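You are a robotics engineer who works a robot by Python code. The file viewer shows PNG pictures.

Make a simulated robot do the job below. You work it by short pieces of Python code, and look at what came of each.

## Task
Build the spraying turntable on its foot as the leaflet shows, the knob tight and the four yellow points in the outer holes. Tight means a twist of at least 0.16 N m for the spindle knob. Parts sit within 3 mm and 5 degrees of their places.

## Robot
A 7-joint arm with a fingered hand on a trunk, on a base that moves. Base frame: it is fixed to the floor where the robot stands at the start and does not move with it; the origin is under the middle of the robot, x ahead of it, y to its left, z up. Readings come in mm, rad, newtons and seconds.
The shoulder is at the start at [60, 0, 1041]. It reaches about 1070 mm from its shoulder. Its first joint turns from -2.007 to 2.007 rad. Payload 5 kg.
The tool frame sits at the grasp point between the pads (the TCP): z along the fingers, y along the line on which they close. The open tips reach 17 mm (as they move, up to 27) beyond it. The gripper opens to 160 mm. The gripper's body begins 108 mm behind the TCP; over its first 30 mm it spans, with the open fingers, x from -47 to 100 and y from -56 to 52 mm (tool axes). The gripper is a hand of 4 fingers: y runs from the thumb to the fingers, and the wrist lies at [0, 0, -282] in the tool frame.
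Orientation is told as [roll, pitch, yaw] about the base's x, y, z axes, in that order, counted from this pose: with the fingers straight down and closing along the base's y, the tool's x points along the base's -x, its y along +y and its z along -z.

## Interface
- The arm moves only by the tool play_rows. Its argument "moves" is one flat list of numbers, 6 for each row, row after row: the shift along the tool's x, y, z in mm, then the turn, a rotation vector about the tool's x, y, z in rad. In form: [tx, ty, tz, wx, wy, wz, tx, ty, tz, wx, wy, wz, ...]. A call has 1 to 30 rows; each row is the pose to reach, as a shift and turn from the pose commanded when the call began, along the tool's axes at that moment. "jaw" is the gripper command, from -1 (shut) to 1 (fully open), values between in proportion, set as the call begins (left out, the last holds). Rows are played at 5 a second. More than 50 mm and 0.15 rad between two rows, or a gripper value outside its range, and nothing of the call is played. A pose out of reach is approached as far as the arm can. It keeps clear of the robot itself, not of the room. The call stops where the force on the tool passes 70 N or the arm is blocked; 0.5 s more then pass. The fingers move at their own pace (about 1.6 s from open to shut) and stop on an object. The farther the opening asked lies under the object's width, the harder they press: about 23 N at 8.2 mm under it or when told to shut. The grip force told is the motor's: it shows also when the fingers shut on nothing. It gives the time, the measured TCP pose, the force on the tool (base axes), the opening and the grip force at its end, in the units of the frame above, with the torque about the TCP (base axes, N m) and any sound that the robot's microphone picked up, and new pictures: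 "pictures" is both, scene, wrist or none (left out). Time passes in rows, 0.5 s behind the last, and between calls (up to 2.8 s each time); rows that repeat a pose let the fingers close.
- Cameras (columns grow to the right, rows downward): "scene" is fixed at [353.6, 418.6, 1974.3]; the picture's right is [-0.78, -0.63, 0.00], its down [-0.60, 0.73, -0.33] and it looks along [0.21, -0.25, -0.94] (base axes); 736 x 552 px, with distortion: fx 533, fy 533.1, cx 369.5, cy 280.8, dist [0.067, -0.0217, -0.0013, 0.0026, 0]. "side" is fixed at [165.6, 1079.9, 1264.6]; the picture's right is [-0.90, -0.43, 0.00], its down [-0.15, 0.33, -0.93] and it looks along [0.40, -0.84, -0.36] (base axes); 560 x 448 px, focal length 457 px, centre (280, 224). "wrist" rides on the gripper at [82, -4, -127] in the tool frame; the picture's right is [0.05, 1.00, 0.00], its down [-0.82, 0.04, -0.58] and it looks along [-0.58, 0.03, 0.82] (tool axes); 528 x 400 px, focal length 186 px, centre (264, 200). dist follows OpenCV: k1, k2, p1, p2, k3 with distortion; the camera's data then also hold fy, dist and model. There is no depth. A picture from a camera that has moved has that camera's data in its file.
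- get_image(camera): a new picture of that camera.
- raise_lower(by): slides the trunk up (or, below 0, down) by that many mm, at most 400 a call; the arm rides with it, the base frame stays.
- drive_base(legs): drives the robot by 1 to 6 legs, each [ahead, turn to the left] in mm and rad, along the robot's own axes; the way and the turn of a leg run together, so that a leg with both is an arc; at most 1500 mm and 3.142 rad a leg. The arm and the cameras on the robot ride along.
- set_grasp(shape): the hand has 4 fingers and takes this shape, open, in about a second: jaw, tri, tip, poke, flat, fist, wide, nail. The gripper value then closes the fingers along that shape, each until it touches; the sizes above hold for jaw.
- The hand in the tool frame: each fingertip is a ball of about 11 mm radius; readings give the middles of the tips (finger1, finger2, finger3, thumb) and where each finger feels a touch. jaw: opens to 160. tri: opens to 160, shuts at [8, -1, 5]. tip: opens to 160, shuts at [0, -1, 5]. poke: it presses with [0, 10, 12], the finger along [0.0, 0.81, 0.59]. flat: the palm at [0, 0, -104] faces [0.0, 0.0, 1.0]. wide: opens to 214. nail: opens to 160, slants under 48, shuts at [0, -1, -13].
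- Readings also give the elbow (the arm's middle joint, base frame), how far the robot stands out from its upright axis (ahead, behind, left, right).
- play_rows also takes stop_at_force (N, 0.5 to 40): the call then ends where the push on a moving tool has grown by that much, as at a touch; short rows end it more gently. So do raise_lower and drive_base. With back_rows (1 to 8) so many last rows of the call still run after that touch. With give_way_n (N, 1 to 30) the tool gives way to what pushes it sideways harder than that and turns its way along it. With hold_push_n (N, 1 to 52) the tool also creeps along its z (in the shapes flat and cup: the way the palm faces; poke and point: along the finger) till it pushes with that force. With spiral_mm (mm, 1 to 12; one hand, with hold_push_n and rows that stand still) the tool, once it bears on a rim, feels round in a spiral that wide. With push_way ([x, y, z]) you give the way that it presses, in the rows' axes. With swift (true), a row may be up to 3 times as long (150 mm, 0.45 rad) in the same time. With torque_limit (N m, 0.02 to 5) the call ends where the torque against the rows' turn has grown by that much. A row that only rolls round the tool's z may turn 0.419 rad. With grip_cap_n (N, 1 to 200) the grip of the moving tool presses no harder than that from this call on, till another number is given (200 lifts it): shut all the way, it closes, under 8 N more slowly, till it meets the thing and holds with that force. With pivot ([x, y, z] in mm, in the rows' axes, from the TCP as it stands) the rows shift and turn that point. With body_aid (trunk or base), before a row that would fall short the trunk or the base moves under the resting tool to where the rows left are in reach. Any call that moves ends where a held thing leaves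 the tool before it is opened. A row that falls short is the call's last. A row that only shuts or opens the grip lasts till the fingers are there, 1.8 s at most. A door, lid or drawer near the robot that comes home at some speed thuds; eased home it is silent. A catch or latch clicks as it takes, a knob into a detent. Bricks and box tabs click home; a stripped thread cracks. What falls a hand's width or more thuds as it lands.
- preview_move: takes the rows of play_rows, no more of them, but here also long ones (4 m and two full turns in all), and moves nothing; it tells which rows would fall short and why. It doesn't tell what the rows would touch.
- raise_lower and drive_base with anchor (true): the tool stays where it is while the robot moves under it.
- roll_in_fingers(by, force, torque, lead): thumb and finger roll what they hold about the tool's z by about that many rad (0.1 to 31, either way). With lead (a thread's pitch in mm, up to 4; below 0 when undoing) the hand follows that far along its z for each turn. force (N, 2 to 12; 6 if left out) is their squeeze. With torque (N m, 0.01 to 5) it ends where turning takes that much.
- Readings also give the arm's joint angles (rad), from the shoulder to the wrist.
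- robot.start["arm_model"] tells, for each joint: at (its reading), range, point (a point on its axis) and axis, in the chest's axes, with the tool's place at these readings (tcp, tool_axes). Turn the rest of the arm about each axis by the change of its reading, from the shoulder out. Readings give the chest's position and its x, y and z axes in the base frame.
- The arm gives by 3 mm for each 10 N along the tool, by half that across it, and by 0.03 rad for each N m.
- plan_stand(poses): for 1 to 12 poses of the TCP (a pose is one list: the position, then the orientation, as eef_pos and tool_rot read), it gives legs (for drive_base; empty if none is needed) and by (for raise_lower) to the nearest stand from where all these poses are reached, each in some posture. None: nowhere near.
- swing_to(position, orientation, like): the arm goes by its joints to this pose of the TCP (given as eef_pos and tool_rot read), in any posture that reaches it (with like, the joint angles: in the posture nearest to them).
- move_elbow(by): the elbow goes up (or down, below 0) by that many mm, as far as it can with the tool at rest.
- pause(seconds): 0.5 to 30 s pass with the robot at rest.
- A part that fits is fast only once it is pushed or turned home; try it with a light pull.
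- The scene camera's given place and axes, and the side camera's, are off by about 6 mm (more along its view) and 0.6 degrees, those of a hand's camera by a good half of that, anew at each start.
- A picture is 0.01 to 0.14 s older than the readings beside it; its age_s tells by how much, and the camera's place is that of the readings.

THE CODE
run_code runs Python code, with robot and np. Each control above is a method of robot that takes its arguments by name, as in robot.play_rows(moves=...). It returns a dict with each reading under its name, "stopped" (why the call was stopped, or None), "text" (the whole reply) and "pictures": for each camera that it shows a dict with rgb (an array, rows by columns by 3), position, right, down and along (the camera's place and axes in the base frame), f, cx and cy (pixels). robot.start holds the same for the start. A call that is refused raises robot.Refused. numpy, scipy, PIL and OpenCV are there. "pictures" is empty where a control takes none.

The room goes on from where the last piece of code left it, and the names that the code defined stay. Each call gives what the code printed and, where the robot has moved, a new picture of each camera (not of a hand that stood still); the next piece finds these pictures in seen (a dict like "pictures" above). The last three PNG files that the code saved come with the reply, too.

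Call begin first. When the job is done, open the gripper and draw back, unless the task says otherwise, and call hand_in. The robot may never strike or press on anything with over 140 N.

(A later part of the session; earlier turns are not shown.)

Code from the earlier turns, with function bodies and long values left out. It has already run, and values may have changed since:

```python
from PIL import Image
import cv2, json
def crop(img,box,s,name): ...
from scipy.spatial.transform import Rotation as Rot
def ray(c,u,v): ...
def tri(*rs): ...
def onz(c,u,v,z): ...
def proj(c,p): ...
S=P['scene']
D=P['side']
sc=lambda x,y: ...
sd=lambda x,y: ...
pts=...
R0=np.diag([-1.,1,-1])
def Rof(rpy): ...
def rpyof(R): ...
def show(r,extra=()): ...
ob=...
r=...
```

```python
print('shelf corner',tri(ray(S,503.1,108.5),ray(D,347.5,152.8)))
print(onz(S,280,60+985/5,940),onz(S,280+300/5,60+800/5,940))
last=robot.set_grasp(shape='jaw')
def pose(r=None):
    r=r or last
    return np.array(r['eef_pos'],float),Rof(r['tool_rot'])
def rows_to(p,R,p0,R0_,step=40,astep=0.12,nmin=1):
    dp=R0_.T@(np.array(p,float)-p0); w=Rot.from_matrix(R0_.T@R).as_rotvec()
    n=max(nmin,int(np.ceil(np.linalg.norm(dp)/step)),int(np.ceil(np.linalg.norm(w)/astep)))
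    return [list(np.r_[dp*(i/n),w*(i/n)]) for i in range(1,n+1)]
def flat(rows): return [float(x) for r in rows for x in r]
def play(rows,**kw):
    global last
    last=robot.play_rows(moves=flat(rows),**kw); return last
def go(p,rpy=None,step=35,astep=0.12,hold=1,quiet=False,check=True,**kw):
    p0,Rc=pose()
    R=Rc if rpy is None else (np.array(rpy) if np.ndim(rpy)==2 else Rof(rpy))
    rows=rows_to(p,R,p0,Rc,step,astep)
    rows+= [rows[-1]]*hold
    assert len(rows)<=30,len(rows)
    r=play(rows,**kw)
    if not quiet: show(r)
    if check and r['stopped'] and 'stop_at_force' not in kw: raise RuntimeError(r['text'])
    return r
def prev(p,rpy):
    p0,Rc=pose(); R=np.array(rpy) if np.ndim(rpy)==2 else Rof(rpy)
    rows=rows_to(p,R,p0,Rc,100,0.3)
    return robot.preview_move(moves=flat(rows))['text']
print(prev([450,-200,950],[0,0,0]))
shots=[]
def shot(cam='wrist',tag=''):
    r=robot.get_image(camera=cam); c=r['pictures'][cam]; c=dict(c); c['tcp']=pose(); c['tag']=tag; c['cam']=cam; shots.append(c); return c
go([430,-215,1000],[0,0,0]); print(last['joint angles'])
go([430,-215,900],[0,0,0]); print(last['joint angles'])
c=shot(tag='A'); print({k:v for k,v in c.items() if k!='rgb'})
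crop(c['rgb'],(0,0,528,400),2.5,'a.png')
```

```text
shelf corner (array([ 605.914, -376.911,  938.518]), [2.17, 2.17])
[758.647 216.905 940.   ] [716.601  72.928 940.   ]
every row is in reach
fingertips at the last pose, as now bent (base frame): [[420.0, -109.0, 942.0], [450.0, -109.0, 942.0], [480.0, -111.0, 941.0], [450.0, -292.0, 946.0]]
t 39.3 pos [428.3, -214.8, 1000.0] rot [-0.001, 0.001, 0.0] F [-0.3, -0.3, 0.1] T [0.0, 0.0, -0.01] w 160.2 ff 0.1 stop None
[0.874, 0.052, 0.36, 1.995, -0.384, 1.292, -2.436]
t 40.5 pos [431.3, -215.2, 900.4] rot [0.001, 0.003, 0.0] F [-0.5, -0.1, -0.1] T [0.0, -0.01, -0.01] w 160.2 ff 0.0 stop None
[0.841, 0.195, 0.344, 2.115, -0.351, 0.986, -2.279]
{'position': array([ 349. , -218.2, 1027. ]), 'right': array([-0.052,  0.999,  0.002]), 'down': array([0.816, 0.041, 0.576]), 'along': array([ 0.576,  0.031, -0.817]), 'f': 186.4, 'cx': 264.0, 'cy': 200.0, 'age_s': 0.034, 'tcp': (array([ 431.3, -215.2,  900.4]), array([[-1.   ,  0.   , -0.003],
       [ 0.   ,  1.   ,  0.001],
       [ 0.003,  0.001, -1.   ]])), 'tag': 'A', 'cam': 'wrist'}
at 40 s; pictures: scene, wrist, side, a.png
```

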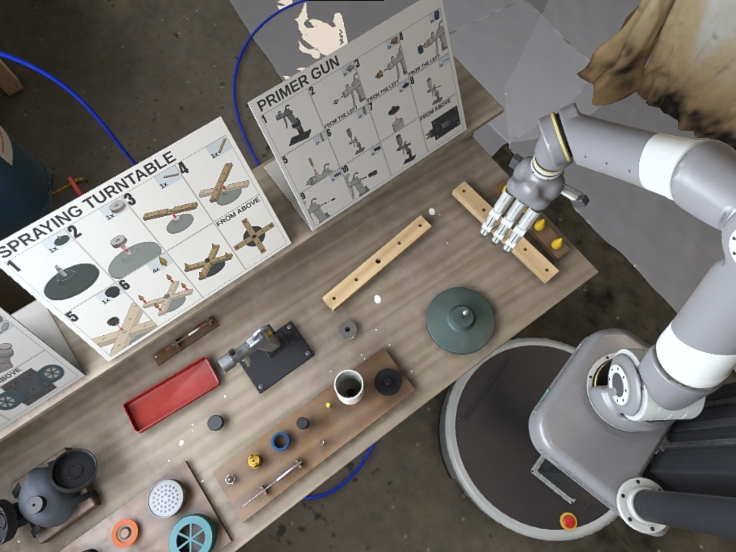

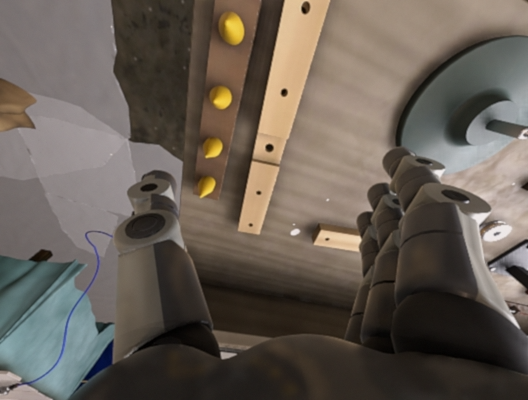

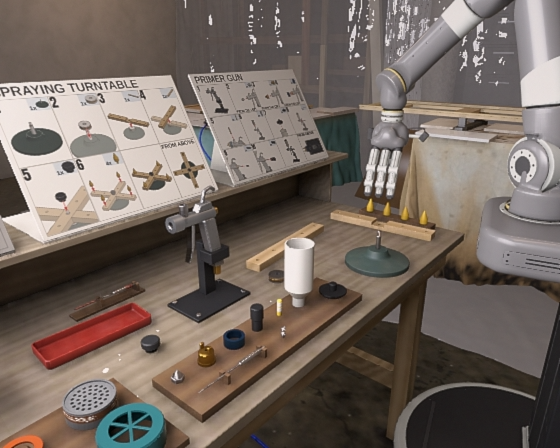

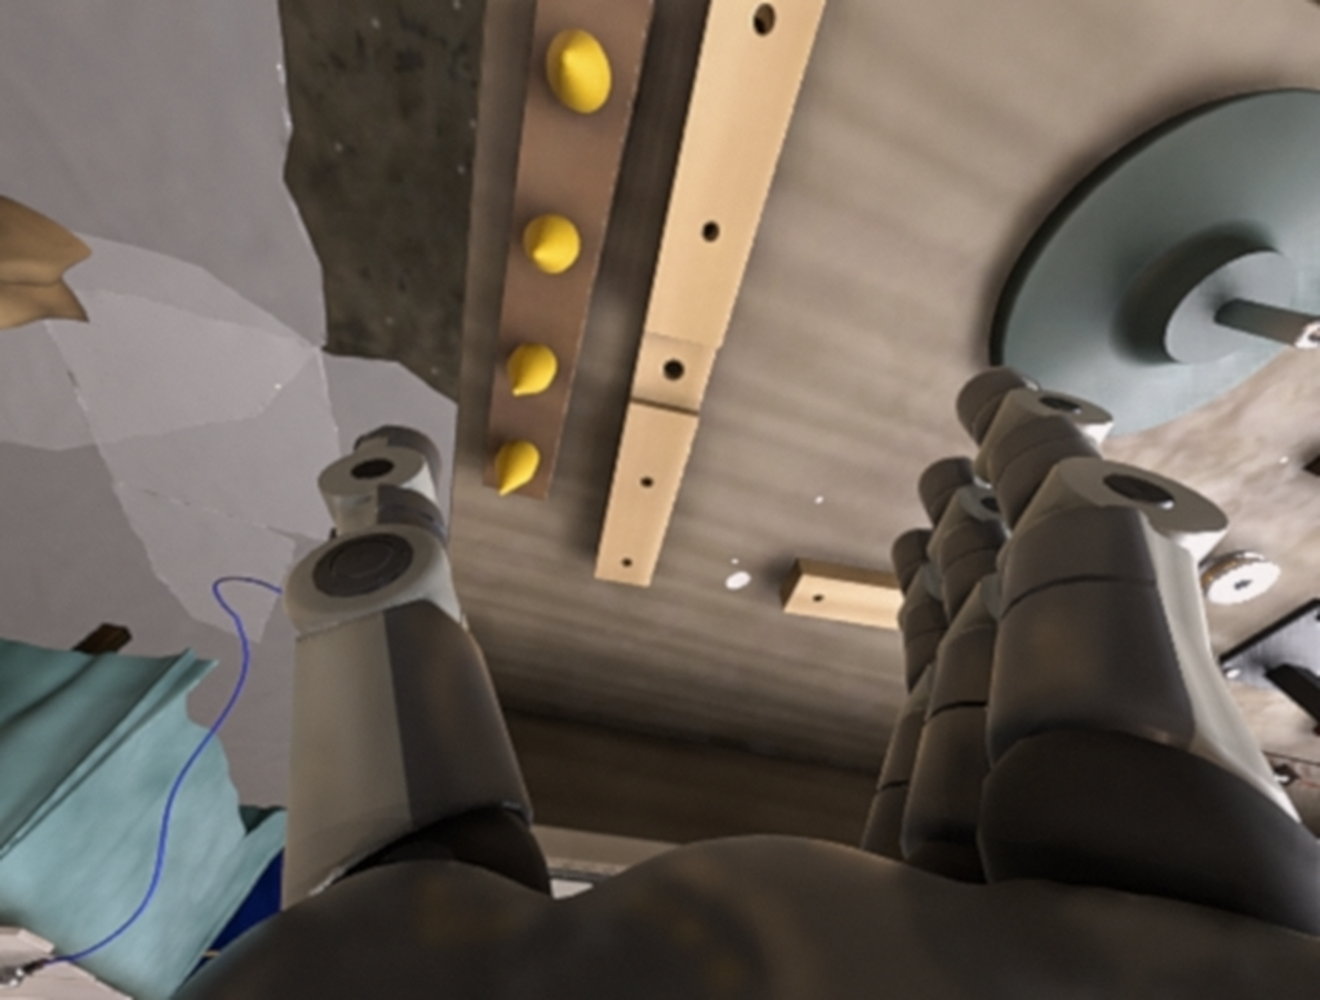

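```python
views=[([470,-215,870],[0,0,-0.17]),([420,-170,880],[0,0,-0.9]),([430,-200,880],[0,0,-1.6]),([400,-200,890],[0,0,-2.4]),([400,-190,890],[0,0,-3.2])]
for p,o in views:
    print(prev(p,o)[:60])
    go(p,o,astep=0.14,hold=2); print(last['joint angles'],last['elbow'])
    shot(tag='A')
def mosaic(cs,name,s=1.5,cols=2):
    ims=[cv2.resize(c['rgb'],None,fx=s,fy=s,interpolation=cv2.INTER_CUBIC) for c in cs]
    while len(ims)%cols: ims.append(np.zeros_like(ims[0]))
    Image.fromarray(np.vstack([np.hstack(ims[i:i+cols]) for i in range(0,len(ims),cols)])).save(name)
mosaic(shots,'a.png',1.3)
```

```text
every row is in reach
fingertips at the last pose, as now be
t 41.6 pos [471.5, -216.3, 869.1] rot [0.002, -0.01, -0.17] F [0.3, -0.6, -0.8] T [0.02, 0.0, -0.01] w 160.2 ff 0.0 stop None
[0.796, 0.321, 0.354, 2.039, -0.394, 0.93, -2.002] [180.8, -104.0, 1396.4]
every row is in reach
fingertips at the last pose, as now be
t 43.3 pos [419.7, -167.0, 879.6] rot [-0.009, 0.004, -0.905] F [0.8, -0.1, -1.0] T [-0.01, -0.01, -0.01] w 160.2 ff 0.1 stop None
[0.681, 0.155, 0.264, 2.224, -0.304, 0.904, -1.276] [138.6, -55.4, 1418.4]
every row is in reach
fingertips at the last pose, as now be
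t 44.8 pos [429.3, -201.0, 881.0] rot [0.0, 0.0, -1.598] F [-1.0, 0.3, -0.4] T [-0.02, -0.02, 0.02] w 160.2 ff 0.1 stop None
[0.635, 0.199, 0.15, 2.161, -0.283, 0.915, -0.672] [157.5, -65.5, 1414.2]
every row is in reach
fingertips at the last pose, as now be
t 46.8 pos [399.7, -198.3, 890.0] rot [-0.001, 0.006, -2.398] F [-0.4, 0.5, -1.7] T [0.01, -0.03, -0.01] w 160.2 ff 0.1 stop None
[0.574, 0.124, 0.042, 2.229, -0.243, 0.918, 0.052] [132.7, -45.6, 1419.7]
every row is in reach
fingertips at the last pose, as now be
t 48.5 pos [401.4, -191.4, 889.8] rot [0.002, -0.002, 3.082] F [-0.9, -0.3, 0.4] T [-0.03, 0.01, 0.01] w 160.2 ff 0.0 stop None
[0.483, 0.117, -0.026, 2.236, -0.244, 0.918, 0.878] [133.1, -40.2, 1419.7]
at 49 s; pictures: scene, wrist, side, a.png
```

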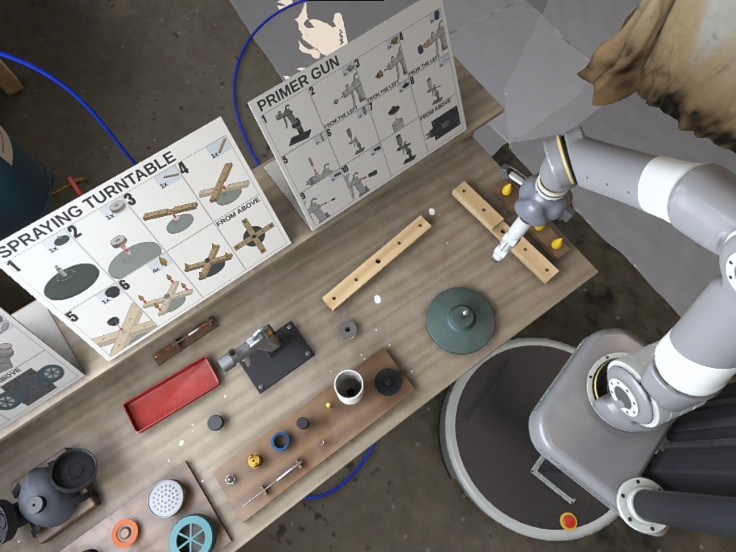

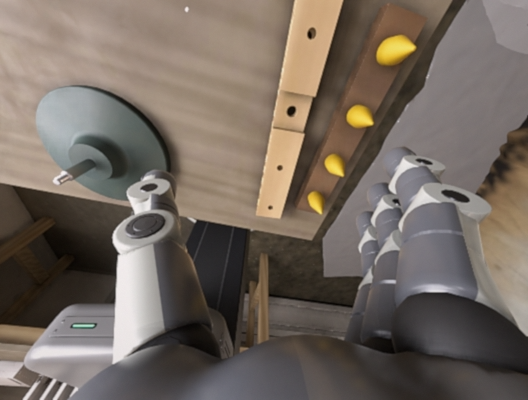

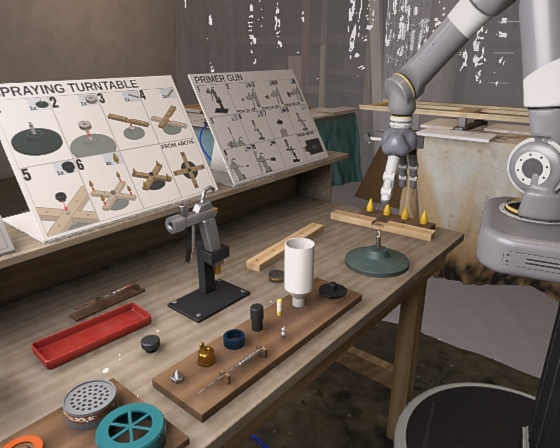

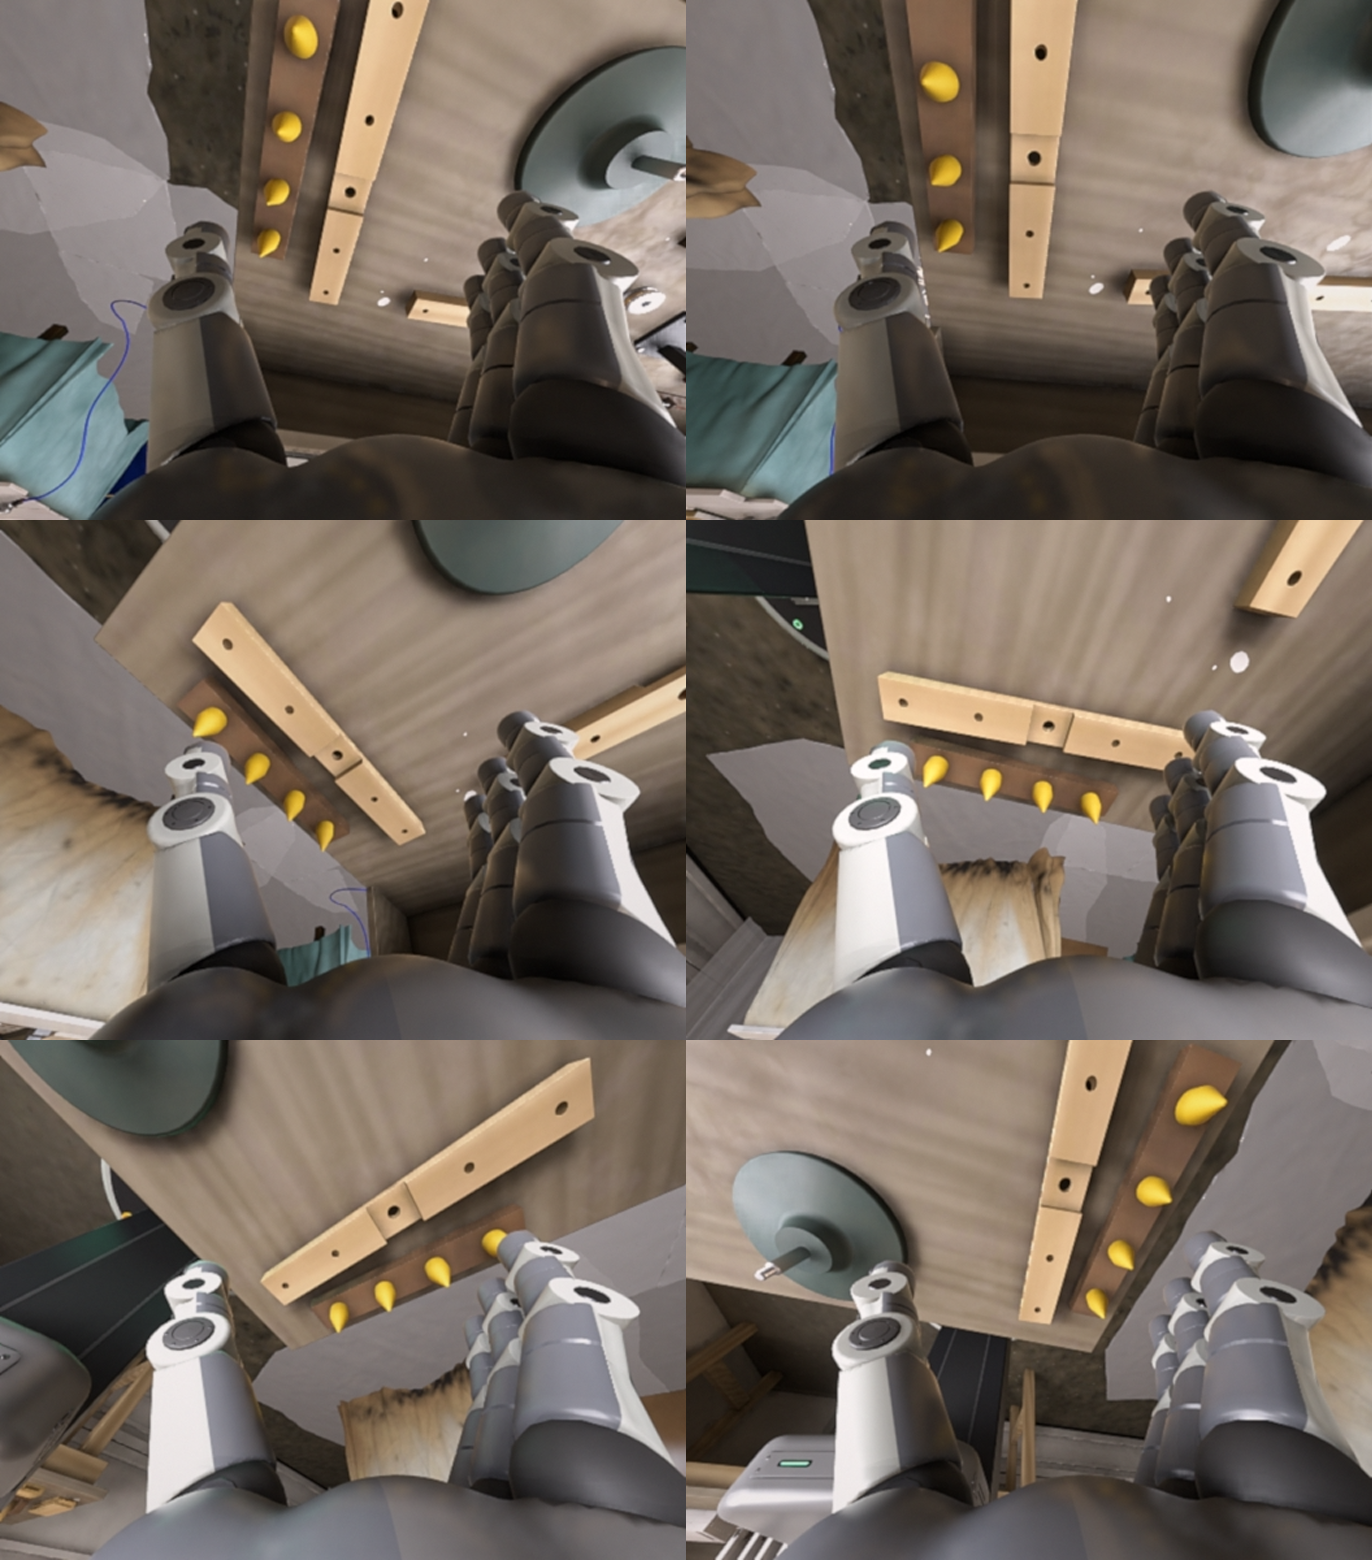

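```python
views=[([380,-60,920],[0,0,-2.4]),([393,20,910],[0,0,-1.6]),([430,37,910],[0,0,-0.8]),([440,37,910],[0,0,0]),([560,40,900],[0,0,0]),([560,150,930],[0,0,-0.3])]
n0=len(shots)
for p,o in views:
    t=prev(p,o); print(t[:60]); assert t.startswith('every')
    go(p,o,astep=0.14,hold=2); print(last['joint angles'],last['elbow'])
    shot(tag='F')
mosaic(shots[n0:],'a.png',1.3)
```

```text
every row is in reach
fingertips at the last pose, as now be
t 50.4 pos [377.2, -59.7, 919.9] rot [0.008, 0.0, -2.396] F [0.2, 0.6, -0.5] T [-0.05, 0.0, 0.01] w 160.2 ff 0.0 stop None
[0.318, -0.106, 0.127, 2.389, -0.255, 0.995, 0.363] [61.1, 3.0, 1430.6]
every row is in reach
fingertips at the last pose, as now be
t 52.0 pos [395.8, 19.9, 909.6] rot [-0.004, -0.003, -1.603] F [-0.2, -1.1, -0.5] T [-0.01, 0.01, 0.01] w 160.2 ff 0.0 stop None
[0.161, -0.049, 0.215, 2.365, -0.243, 0.965, -0.176] [79.6, 6.0, 1429.5]
every row is in reach
fingertips at the last pose, as now be
t 53.8 pos [429.1, 37.5, 910.8] rot [0.005, 0.004, -0.798] F [-0.5, 0.1, -0.5] T [0.01, -0.03, -0.01] w 160.2 ff 0.0 stop None
[0.126, 0.033, 0.225, 2.272, -0.26, 0.976, -0.932] [113.0, 2.8, 1427.5]
every row is in reach
fingertips at the last pose, as now be
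t 55.6 pos [440.1, 36.7, 910.7] rot [0.001, -0.001, 0.0] F [-0.9, 0.9, 0.2] T [0.0, -0.01, -0.01] w 160.2 ff 0.0 stop None
[0.143, 0.063, 0.244, 2.244, -0.278, 0.977, -1.717] [125.0, -1.1, 1425.7]
every row is in reach
fingertips at the last pose, as now be
t 57.0 pos [560.0, 39.6, 899.5] rot [0.001, 0.001, -0.001] F [-0.3, 0.7, 0.3] T [-0.02, 0.01, -0.02] w 160.2 ff 0.1 stop None
[0.162, 0.356, 0.286, 1.89, -0.41, 1.07, -1.676] [230.2, -17.2, 1389.1]
every row is in reach
fingertips at the last pose, as now be
t 58.4 pos [559.5, 150.2, 928.1] rot [-0.003, 0.001, -0.296] F [-0.6, 0.1, -0.4] T [-0.01, -0.01, 0.0] w 160.2 ff 0.0 stop None
[-0.058, 0.361, 0.286, 1.792, -0.445, 1.18, -1.206] [230.9, 20.0, 1389.7]
at 58 s; pictures: scene, wrist, side, a.png
```

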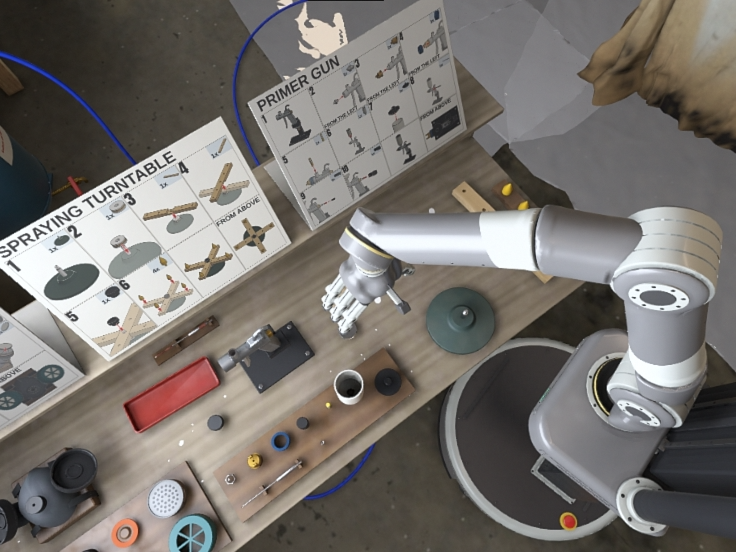

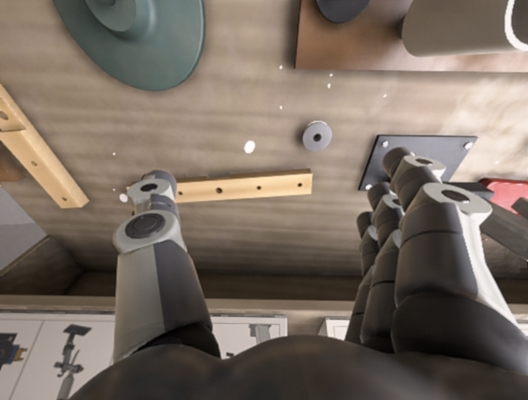

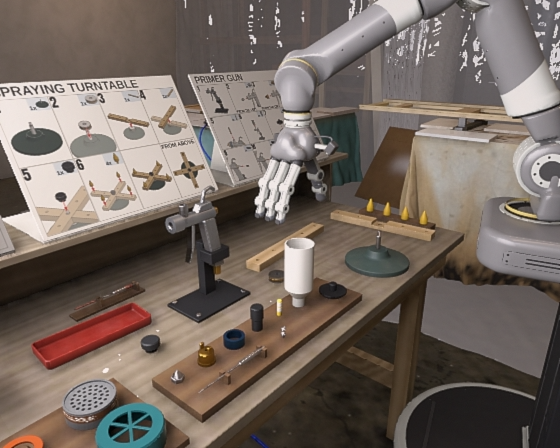

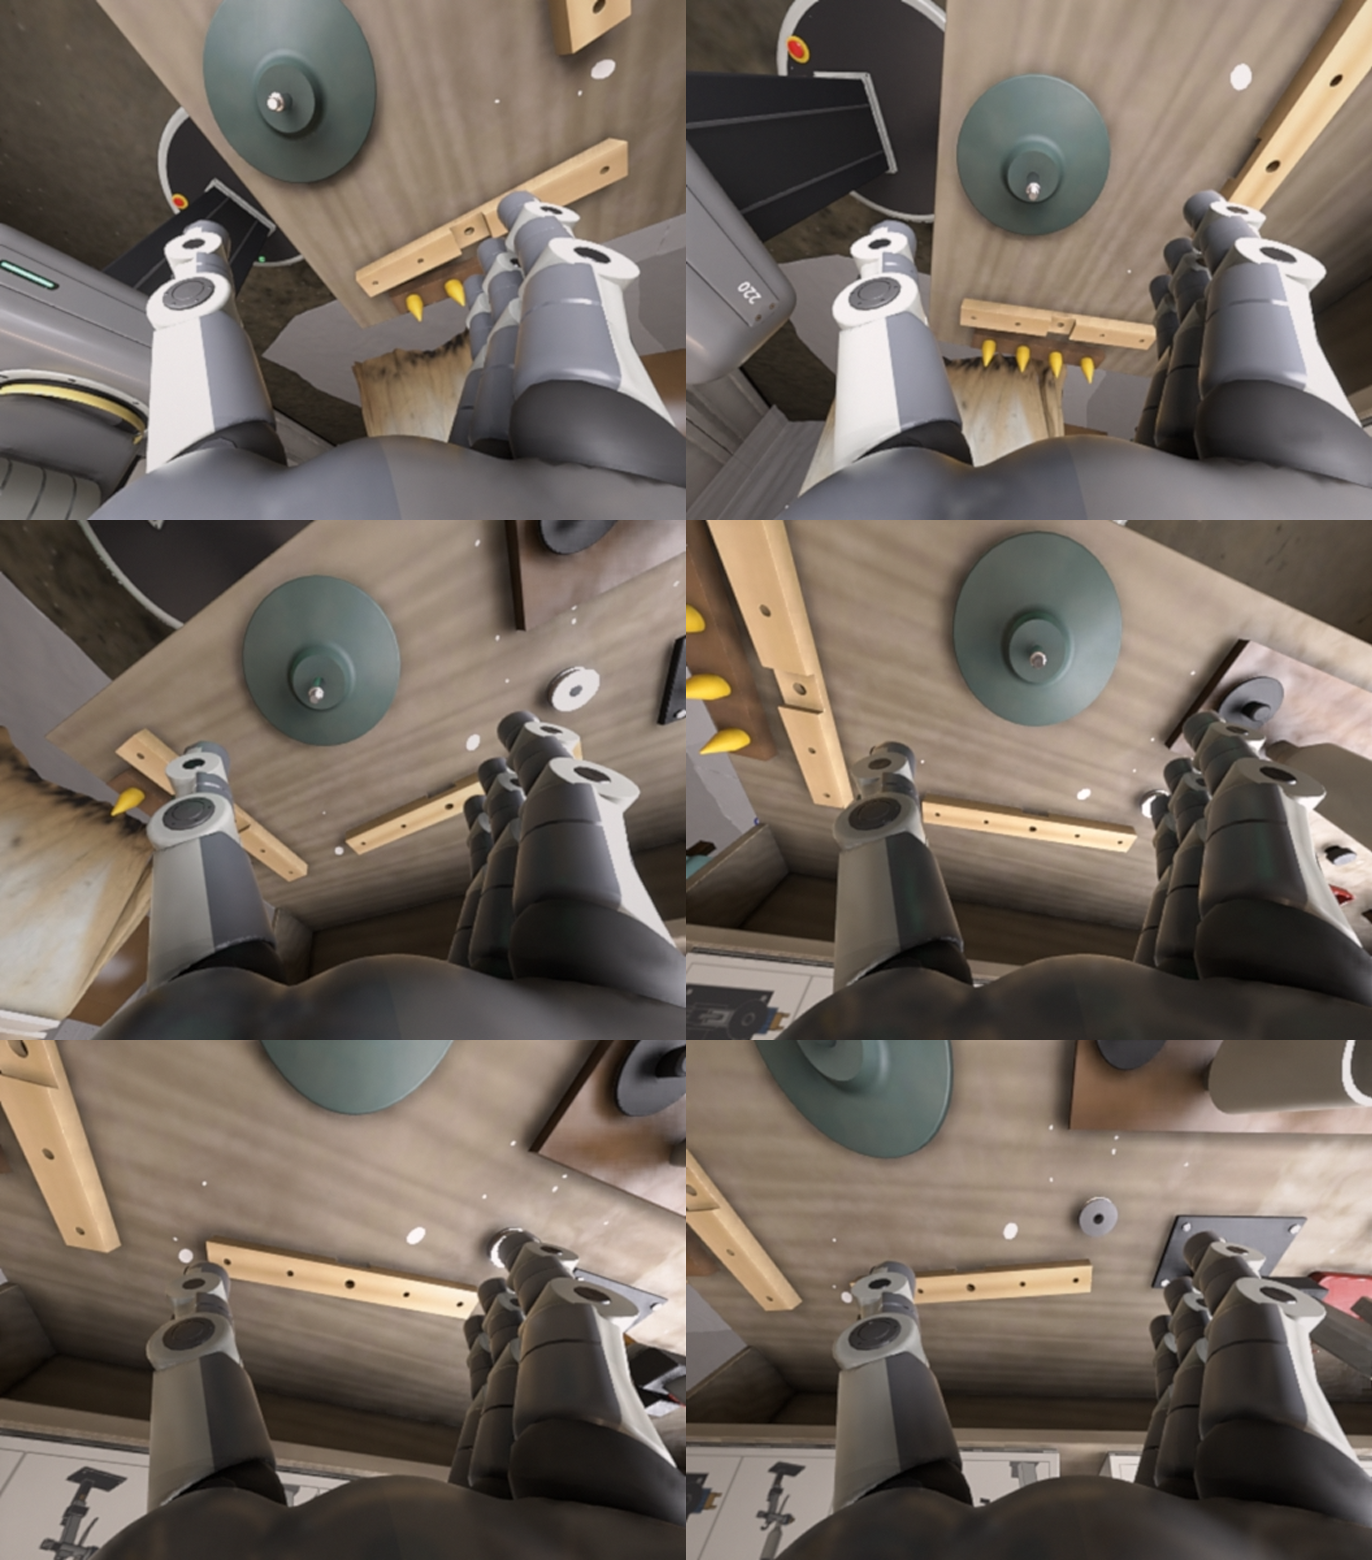

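```python
from scipy import ndimage as ndi
from scipy.optimize import least_squares
feat={k:tri(ray(S,*pts[k][0]),ray(D,*pts[k][1]))[0] for k in ['A1','A2','Ac','A4','A5','B1','B2','B4','B5','bear']}
feat['Bc']=(feat['B2']+feat['B4'])/2
feat['w1']=onz(S,*sc(527,206),757);feat['w2']=onz(S,*sc(311,556),757);feat['w3']=onz(S,*sc(589,331),757);feat['w4']=onz(S,*sc(304,679),757)
def blob(img,uv,dark=True,R=7):
    g=img.astype(float).mean(2) if dark else img.astype(float).min(2)
    u,v=int(round(uv[0])),int(round(uv[1]))
    if u<R+1 or v<R+1 or u>=g.shape[1]-R-1 or v>=g.shape[0]-R-1: return None
    w=g[v-R:v+R+1,u-R:u+R+1]; 
    if dark: w=-w
    ws=ndi.gaussian_filter(w,0.7); yy,xx=np.mgrid[-R:R+1,-R:R+1]
    m=np.where(xx**2+yy**2<=(R-2)**2,ws,-1e9); iy,ix=np.unravel_index(m.argmax(),m.shape)
    bg=np.median(w) if not dark else np.percentile(w,35)
    if not dark: bg=np.percentile(w,25)
    pk=ws[iy,ix]
    if pk-bg<25: return None
    lab,n=ndi.label(w>bg+0.3*(pk-bg)); L=lab==lab[iy,ix]
    if lab[iy,ix]==0 or L[0].any() or L[-1].any() or L[:,0].any() or L[:,-1].any(): return None
    L=ndi.binary_dilation(L)
    wt=np.clip((w-bg)/(0.6*(pk-bg))-0.15,0,1)*L
    return np.array([u+(wt*xx).sum()/wt.sum(),v+(wt*yy).sum()/wt.sum()])
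obs=[]
for i,c in enumerate(shots):
    for k,p in feat.items():
        if (p-c['position'])@c['along']<20: continue
        uv=proj(c,p); b=blob(c['rgb'],uv-0.5,dark=not k.startswith('w'),R=10 if k in('w1','w2') else (9 if k in('Ac','Bc') else 7))
        if b is not None: obs.append((i,k,b+0.5)); 
print(len(obs))
ims=[]
for i,c in enumerate(shots):
    im=c['rgb'].copy()
    for j,k,b in obs:
        if j==i: cv2.circle(im,(int(b[0]),int(b[1])),6,(255,0,0),1)
    for k,p in feat.items():
        if (p-c['position'])@c['along']>20:
            uv=proj(c,p); cv2.circle(im,(int(uv[0]),int(uv[1])),1,(0,255,0),-1)
    ims.append({'rgb':im})
mosaic(ims,'a.png',1,3)
for c in shots[:4]:
    p,R=c['tcp']; print(R.T@(c['position']-p),R.T@c['right'],R.T@c['along'])
```

```text
43
[  82.679   -2.874 -126.355] [ 0.052  0.999 -0.001] [-0.578  0.03   0.816]
[  82.127   -2.088 -128.332] [ 0.05   0.999 -0.001] [-0.575  0.03   0.818]
[  83.584   -4.435 -127.332] [0.053 0.999 0.   ] [-0.579  0.031  0.815]
[  83.431   -3.671 -126.2  ] [ 0.051  0.999 -0.   ] [-0.577  0.03   0.816]
at 58 s; pictures: a.png
```

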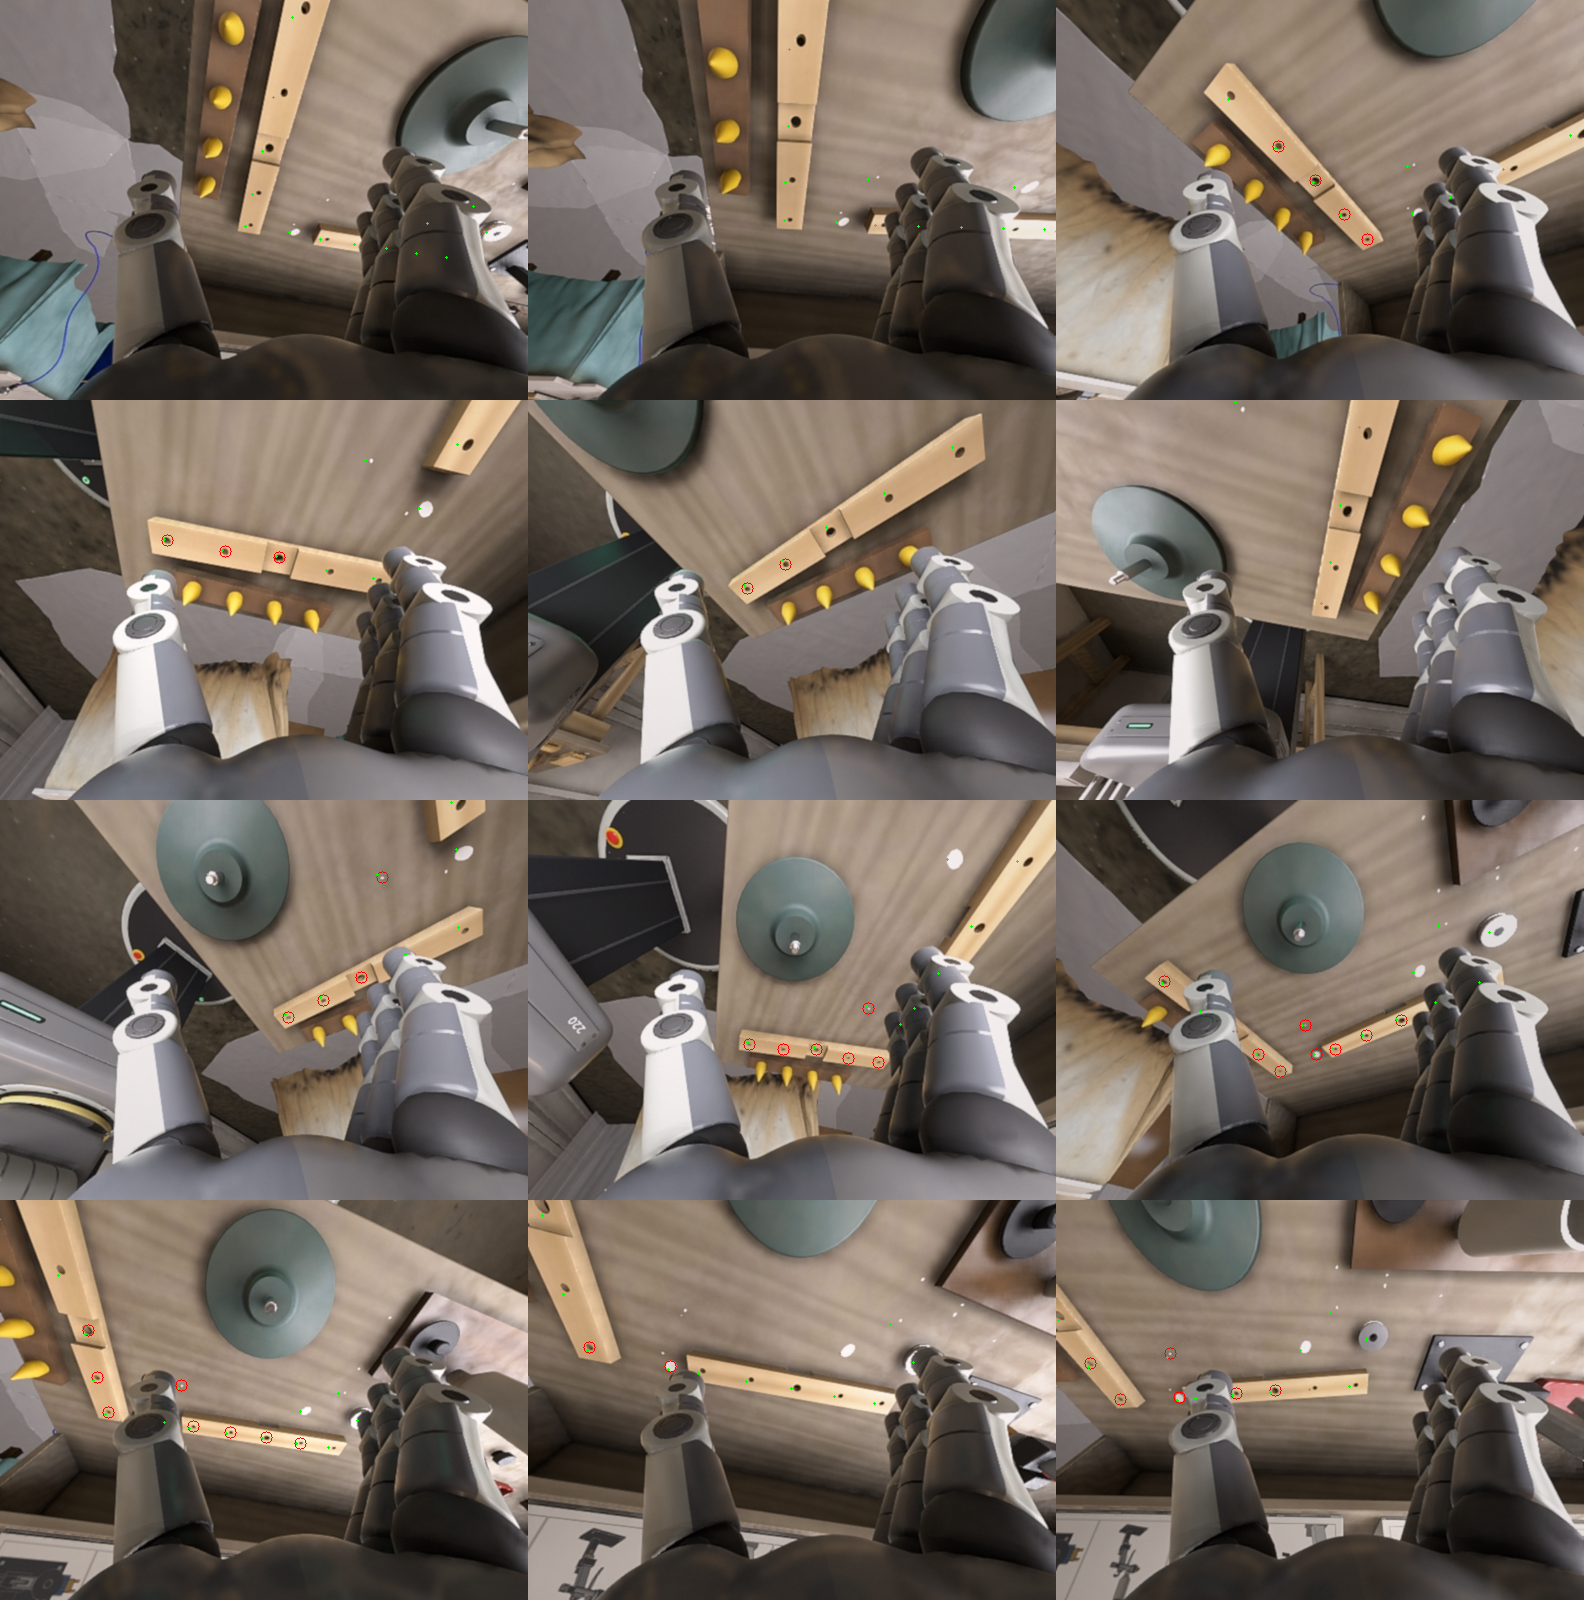

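```python
def camfix(c,x):
    # x: 3 shift (cam axes), 3 rotvec (cam axes)
    M=np.array([c['right'],c['down'],c['along']]).T
    U,_,Vt=np.linalg.svd(M);M=U@Vt
    d=dict(c); d['position']=c['position']+M@x[:3]; M2=M@Rot.from_rotvec(x[3:6]).as_matrix()
    d['right'],d['down'],d['along']=M2.T
    return d
xw=np.zeros(6)
def detect(shots_idx):
    obs=[]
    for i in shots_idx:
        c=camfix(shots[i],xw)
        for k,p in feat.items():
            if (p-c['position'])@c['along']<20: continue
            uv=proj(c,p); b=blob(c['rgb'],uv-0.5,dark=not k.startswith('w'),R=12 if k in('w1','w2') else (10 if k in('Ac','Bc') else 8))
            if b is not None and np.linalg.norm(b+0.5-uv)<THR: obs.append((i,k,b+0.5))
    return obs
def bundle(obs,camf=lambda c:c):
    keys=[k for k in feat if sum(o[1]==k for o in obs)>=2]
    def res(x):
        cs={i:camfix(camf(shots[i]),x[:6]) for i in set(o[0] for o in obs)}
        r=[proj(cs[i],x[6+3*keys.index(k):9+3*keys.index(k)])-b for i,k,b in obs if k in keys]
        return np.r_[np.ravel(r),x[:3]/3*0.4,x[3:6]/0.006*0.4]
    s=least_squares(res,np.r_[xw,np.ravel([feat[k] for k in keys])],loss='soft_l1',f_scale=0.5,x_scale='jac')
    return s,keys
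for k in feat: feat[k]=feat[k]+[2,9,0]
for it,THR in enumerate((8,4,2.5)):
    obs=detect(range(len(shots))); s,keys=bundle(obs); xw=s.x[:6]
    for j,k in enumerate(keys): feat[k]=s.x[6+3*j:9+3*j]
    print(len(obs),'rms',np.sqrt(np.mean(s.fun[:-6]**2)),'med',np.median(abs(s.fun[:-6])),xw)
for k in feat: print(k,feat[k],sum(o[1]==k for o in obs))
```

```text
60 rms 0.25905402172125536 med 0.1554452552528005 [-6.051  0.798  0.667 -0.001 -0.01  -0.007]
96 rms 0.3972713083270354 med 0.21469944169280097 [-6.598 -0.962  0.941 -0.003 -0.008 -0.006]
98 rms 0.40352522199970725 med 0.20929669162144648 [-6.669 -1.073  1.084 -0.003 -0.008 -0.005]
A1 [ 577.856 -238.732  781.843] 10
A2 [ 509.201 -226.917  781.933] 11
Ac [ 440.475 -214.501  771.44 ] 8
A4 [ 371.436 -202.821  782.366] 9
A5 [ 302.195 -191.435  781.004] 7
B1 [606.749 -95.984 781.072] 5
B2 [617.572 -25.861 780.827] 5
B4 [637.934 111.442 782.207] 5
B5 [651.945 182.679 778.399] 3
bear [578.259 218.273 775.872] 3
Bc [629.641  42.58  779.42 ] 5
w1 [ 610.887 -152.569  761.643] 7
w2 [572.347 114.238 761.621] 5
w3 [ 529.861 -107.819  761.85 ] 11
w4 [528.795 174.584 760.233] 4
at 58 s; pictures: none, as the robot has not moved
```

```python
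Mp=np.mean([c['tcp'][1].T@(c['position']-c['tcp'][0]) for c in shots],0)
MR=np.mean([c['tcp'][1].T@np.array([c['right'],c['down'],c['along']]).T for c in shots],0)
U,_,Vt=np.linalg.svd(MR);MR=U@Vt
print(Mp,MR, np.std([c['tcp'][1].T@(c['position']-c['tcp'][0]) for c in shots],0))
def fromtcp(c,w=1.0):
    p,R=c['tcp']; d=dict(c); d['position']=w*(p+R@Mp)+(1-w)*c['position']
    M=w*(R@MR)+(1-w)*np.array([c['right'],c['down'],c['along']]).T
    d['right'],d['down'],d['along']=M.T; return d
for w in (0,0.3,0.5,0.7,1):
    s,keys=bundle(obs,lambda c:fromtcp(c,w)); print(w,np.sqrt(np.mean(s.fun[:-6]**2)),np.median(abs(s.fun[:-6])),s.x[:6])
# fingertip overlay
c=shots[-1]
def toolcam(x=None):
    d={'position':Mp.copy(),'right':MR[:,0],'down':MR[:,1],'along':MR[:,2],'f':186.4,'cx':264.,'cy':200.}
    return camfix(d,xw if x is None else x)
im=cv2.resize(c['rgb'],None,fx=4,fy=4,interpolation=cv2.INTER_CUBIC)
def sphere_outline(cam,p,r):
    d=p-cam['position'];L=np.linalg.norm(d);d/=L;a=np.cross(d,[0,0,1.]);a/=np.linalg.norm(a);b=np.cross(d,a)
    return np.array([proj(cam,p-d*r*r/L+r*np.sqrt(1-r*r/L/L)*(a*np.cos(t)+b*np.sin(t))) for t in np.linspace(0,6.283,40)])
for tip in [[30,91,6],[0,91,6],[-30,91,6],[0,-93,4]]:
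    for x,col in((np.zeros(6),(255,0,0)),(xw,(0,255,0))):
        cv2.polylines(im,[(sphere_outline(toolcam(x),np.array(tip,float),11)*4).astype(np.int32)],False,col,1)
Image.fromarray(im[500:1100,450:1850]).save('a.png')
print(toolcam())
```

```text
[  82.775   -3.995 -127.09 ] [[ 0.051 -0.815 -0.577]
 [ 0.999  0.042  0.03 ]
 [-0.001 -0.578  0.816]] [0.627 1.153 0.958]
0 0.4035250849289272 0.20929733102521197 [-6.669 -1.073  1.084 -0.003 -0.008 -0.005]
0.3 0.37225418940140265 0.2092731756008277 [-6.823 -1.073  1.454 -0.003 -0.008 -0.005]
0.5 0.37803584107676946 0.22379207945816404 [-6.951 -0.941  1.537 -0.002 -0.008 -0.004]
0.7 0.4044836542968169 0.24828664243263177 [-7.104 -0.712  1.483 -0.002 -0.008 -0.003]
1 0.4746529055802026 0.3117731630275671 [-7.355 -0.266  1.25  -0.002 -0.008 -0.002]
{'position': array([  82.682,  -10.667, -125.582]), 'right': array([0.051, 0.999, 0.009]), 'down': array([-0.813,  0.047, -0.58 ]), 'along': array([-0.58 ,  0.022,  0.814]), 'f': 186.4, 'cx': 264.0, 'cy': 200.0}
at 58 s; pictures: a.png
```

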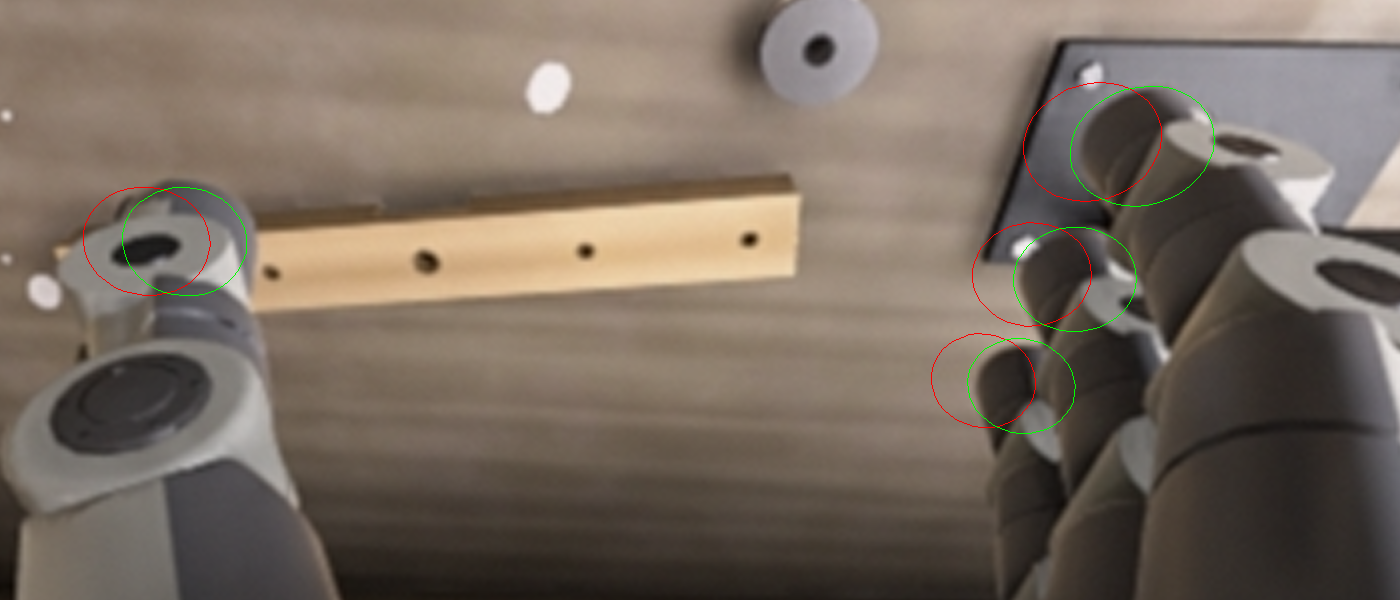

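```python
s,keys=bundle(obs,lambda c:fromtcp(c,0.3)); xw=s.x[:6]
for j,k in enumerate(keys): feat[k]=s.x[6+3*j:9+3*j]
def cam(c): return camfix(fromtcp(c,0.3),xw)
def zoom(c,p,half=40,s=6,draw=None,raw=False):
    cc=c if raw else cam(c); uv=proj(cc,p); u0,v0=int(uv[0])-half,int(uv[1])-half
    im=np.array(Image.fromarray(c['rgb']).crop((u0,v0,u0+2*half,v0+2*half)).resize((2*half*s,2*half*s),Image.BICUBIC))
    for pl,col in (draw or []):
        q=np.array([(proj(cc,x)-[u0,v0])*s-0.5 for x in pl])
        if len(q)==1: cv2.drawMarker(im,tuple(int(round(a)) for a in q[0]),col,cv2.MARKER_CROSS,10,1)
        else: cv2.polylines(im,[(q*16).astype(np.int32)],False,col,1,cv2.LINE_AA,4)
    cv2.putText(im,f'{u0},{v0} x{s}',(3,14),0,0.5,(255,255,0),1)
    return im
def grid(ims,name,cols=2):
    ims=list(ims)
    while len(ims)%cols: ims.append(np.zeros_like(ims[0]))
    Image.fromarray(np.vstack([np.hstack(ims[i:i+cols]) for i in range(0,len(ims),cols)])).save(name)
def circ(p,r,n=48): return [np.array(p,float)+r*np.array([np.cos(t),np.sin(t),0]) for t in np.linspace(0,2*np.pi,n)]
grid([zoom(shots[i],[388,37,825],36,7) for i in (5,6,7,8,9,0)],'a.png',3)
```

```text
at 58 s; pictures: a.png
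```

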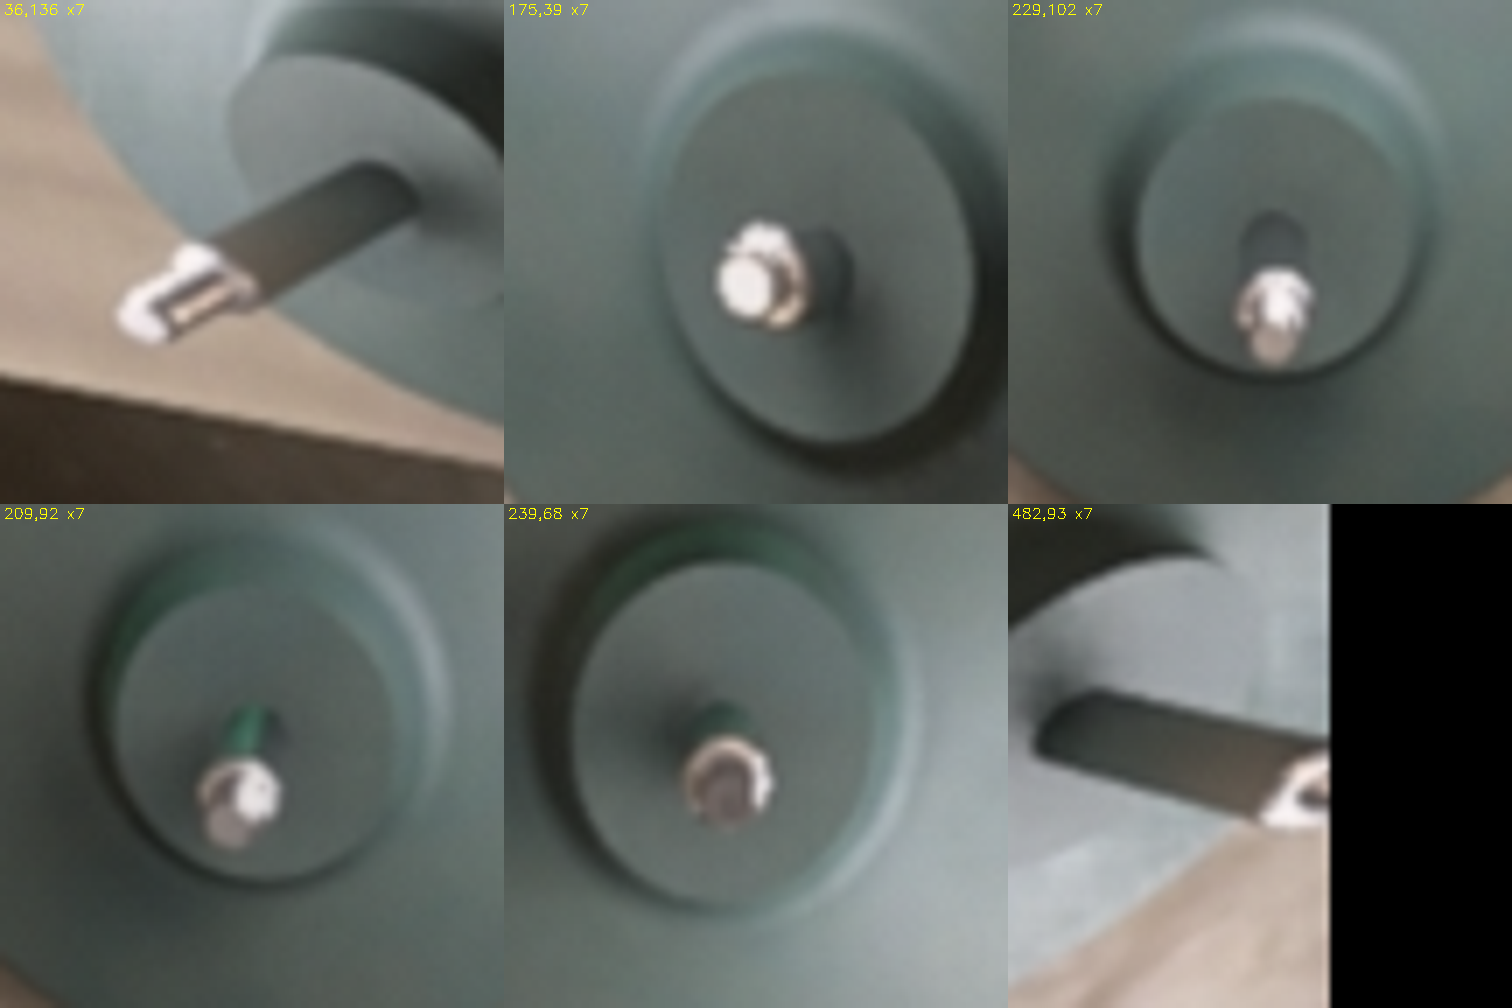

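```python
def zp(u0,v0,s,x,y,W=504): return (u0+(x%W)/s,v0+(y%W)/s)
top=[(5,zp(36,136,7,142,317)),(6,zp(175,39,7,745,286)),(7,zp(229,102,7,1272,342)),(8,zp(209,92,7,229,824)),(9,zp(239,68,7,729,800))]
sh=[(5,zp(36,136,7,216,277)),(6,zp(175,39,7,767,276)),(7,zp(229,102,7,1275,306)),(8,zp(209,92,7,239,797)),(9,zp(239,68,7,728,782))]
bs=[(5,zp(36,136,7,382,190)),(6,zp(175,39,7,818,268)),(7,zp(229,102,7,1275,243)),(8,zp(209,92,7,256,739)),(9,zp(239,68,7,724,742)),(0,zp(482,93,7,1084,724))]
for L in (top,sh,bs): print(*tri(*[ray(cam(shots[i]),*uv) for i,uv in L]))
sp=tri(*[ray(cam(shots[i]),*uv) for i,uv in sh])[0]
X,Y=sp[:2]
dr=[(circ([X,Y,851],4),(255,0,0)),(circ([X,Y,837],6),(0,255,0)),(circ([X,Y,797],6),(0,255,0)),(circ([X,Y,797],25),(255,255,0))]
grid([zoom(shots[i],[388,37,825],36,7,dr) for i in (5,6,7,8,9,0)],'a.png',3)
b=feat['bear']
dr=[(circ(b,20),(255,0,0)),(circ(b,6),(0,255,0)),(circ([b[0],b[1],761.5],20),(0,0,255))]
grid([zoom(shots[i],b,30,8,dr) for i in (0,8,11)]+[zoom(shots[i],b,30,8) for i in (0,8,11)],'b.png',3)
```

```text
[389.052  32.678 848.821] [0.73, 1.07, 0.56, 0.76, 0.77]
[389.157  33.075 835.773] [0.37, 0.89, 0.3, 0.57, 0.97]
[388.796  32.95  802.615] [0.32, 0.33, 0.76, 0.79, 0.74, 0.63]
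at 58 s; pictures: a.png, b.png
```

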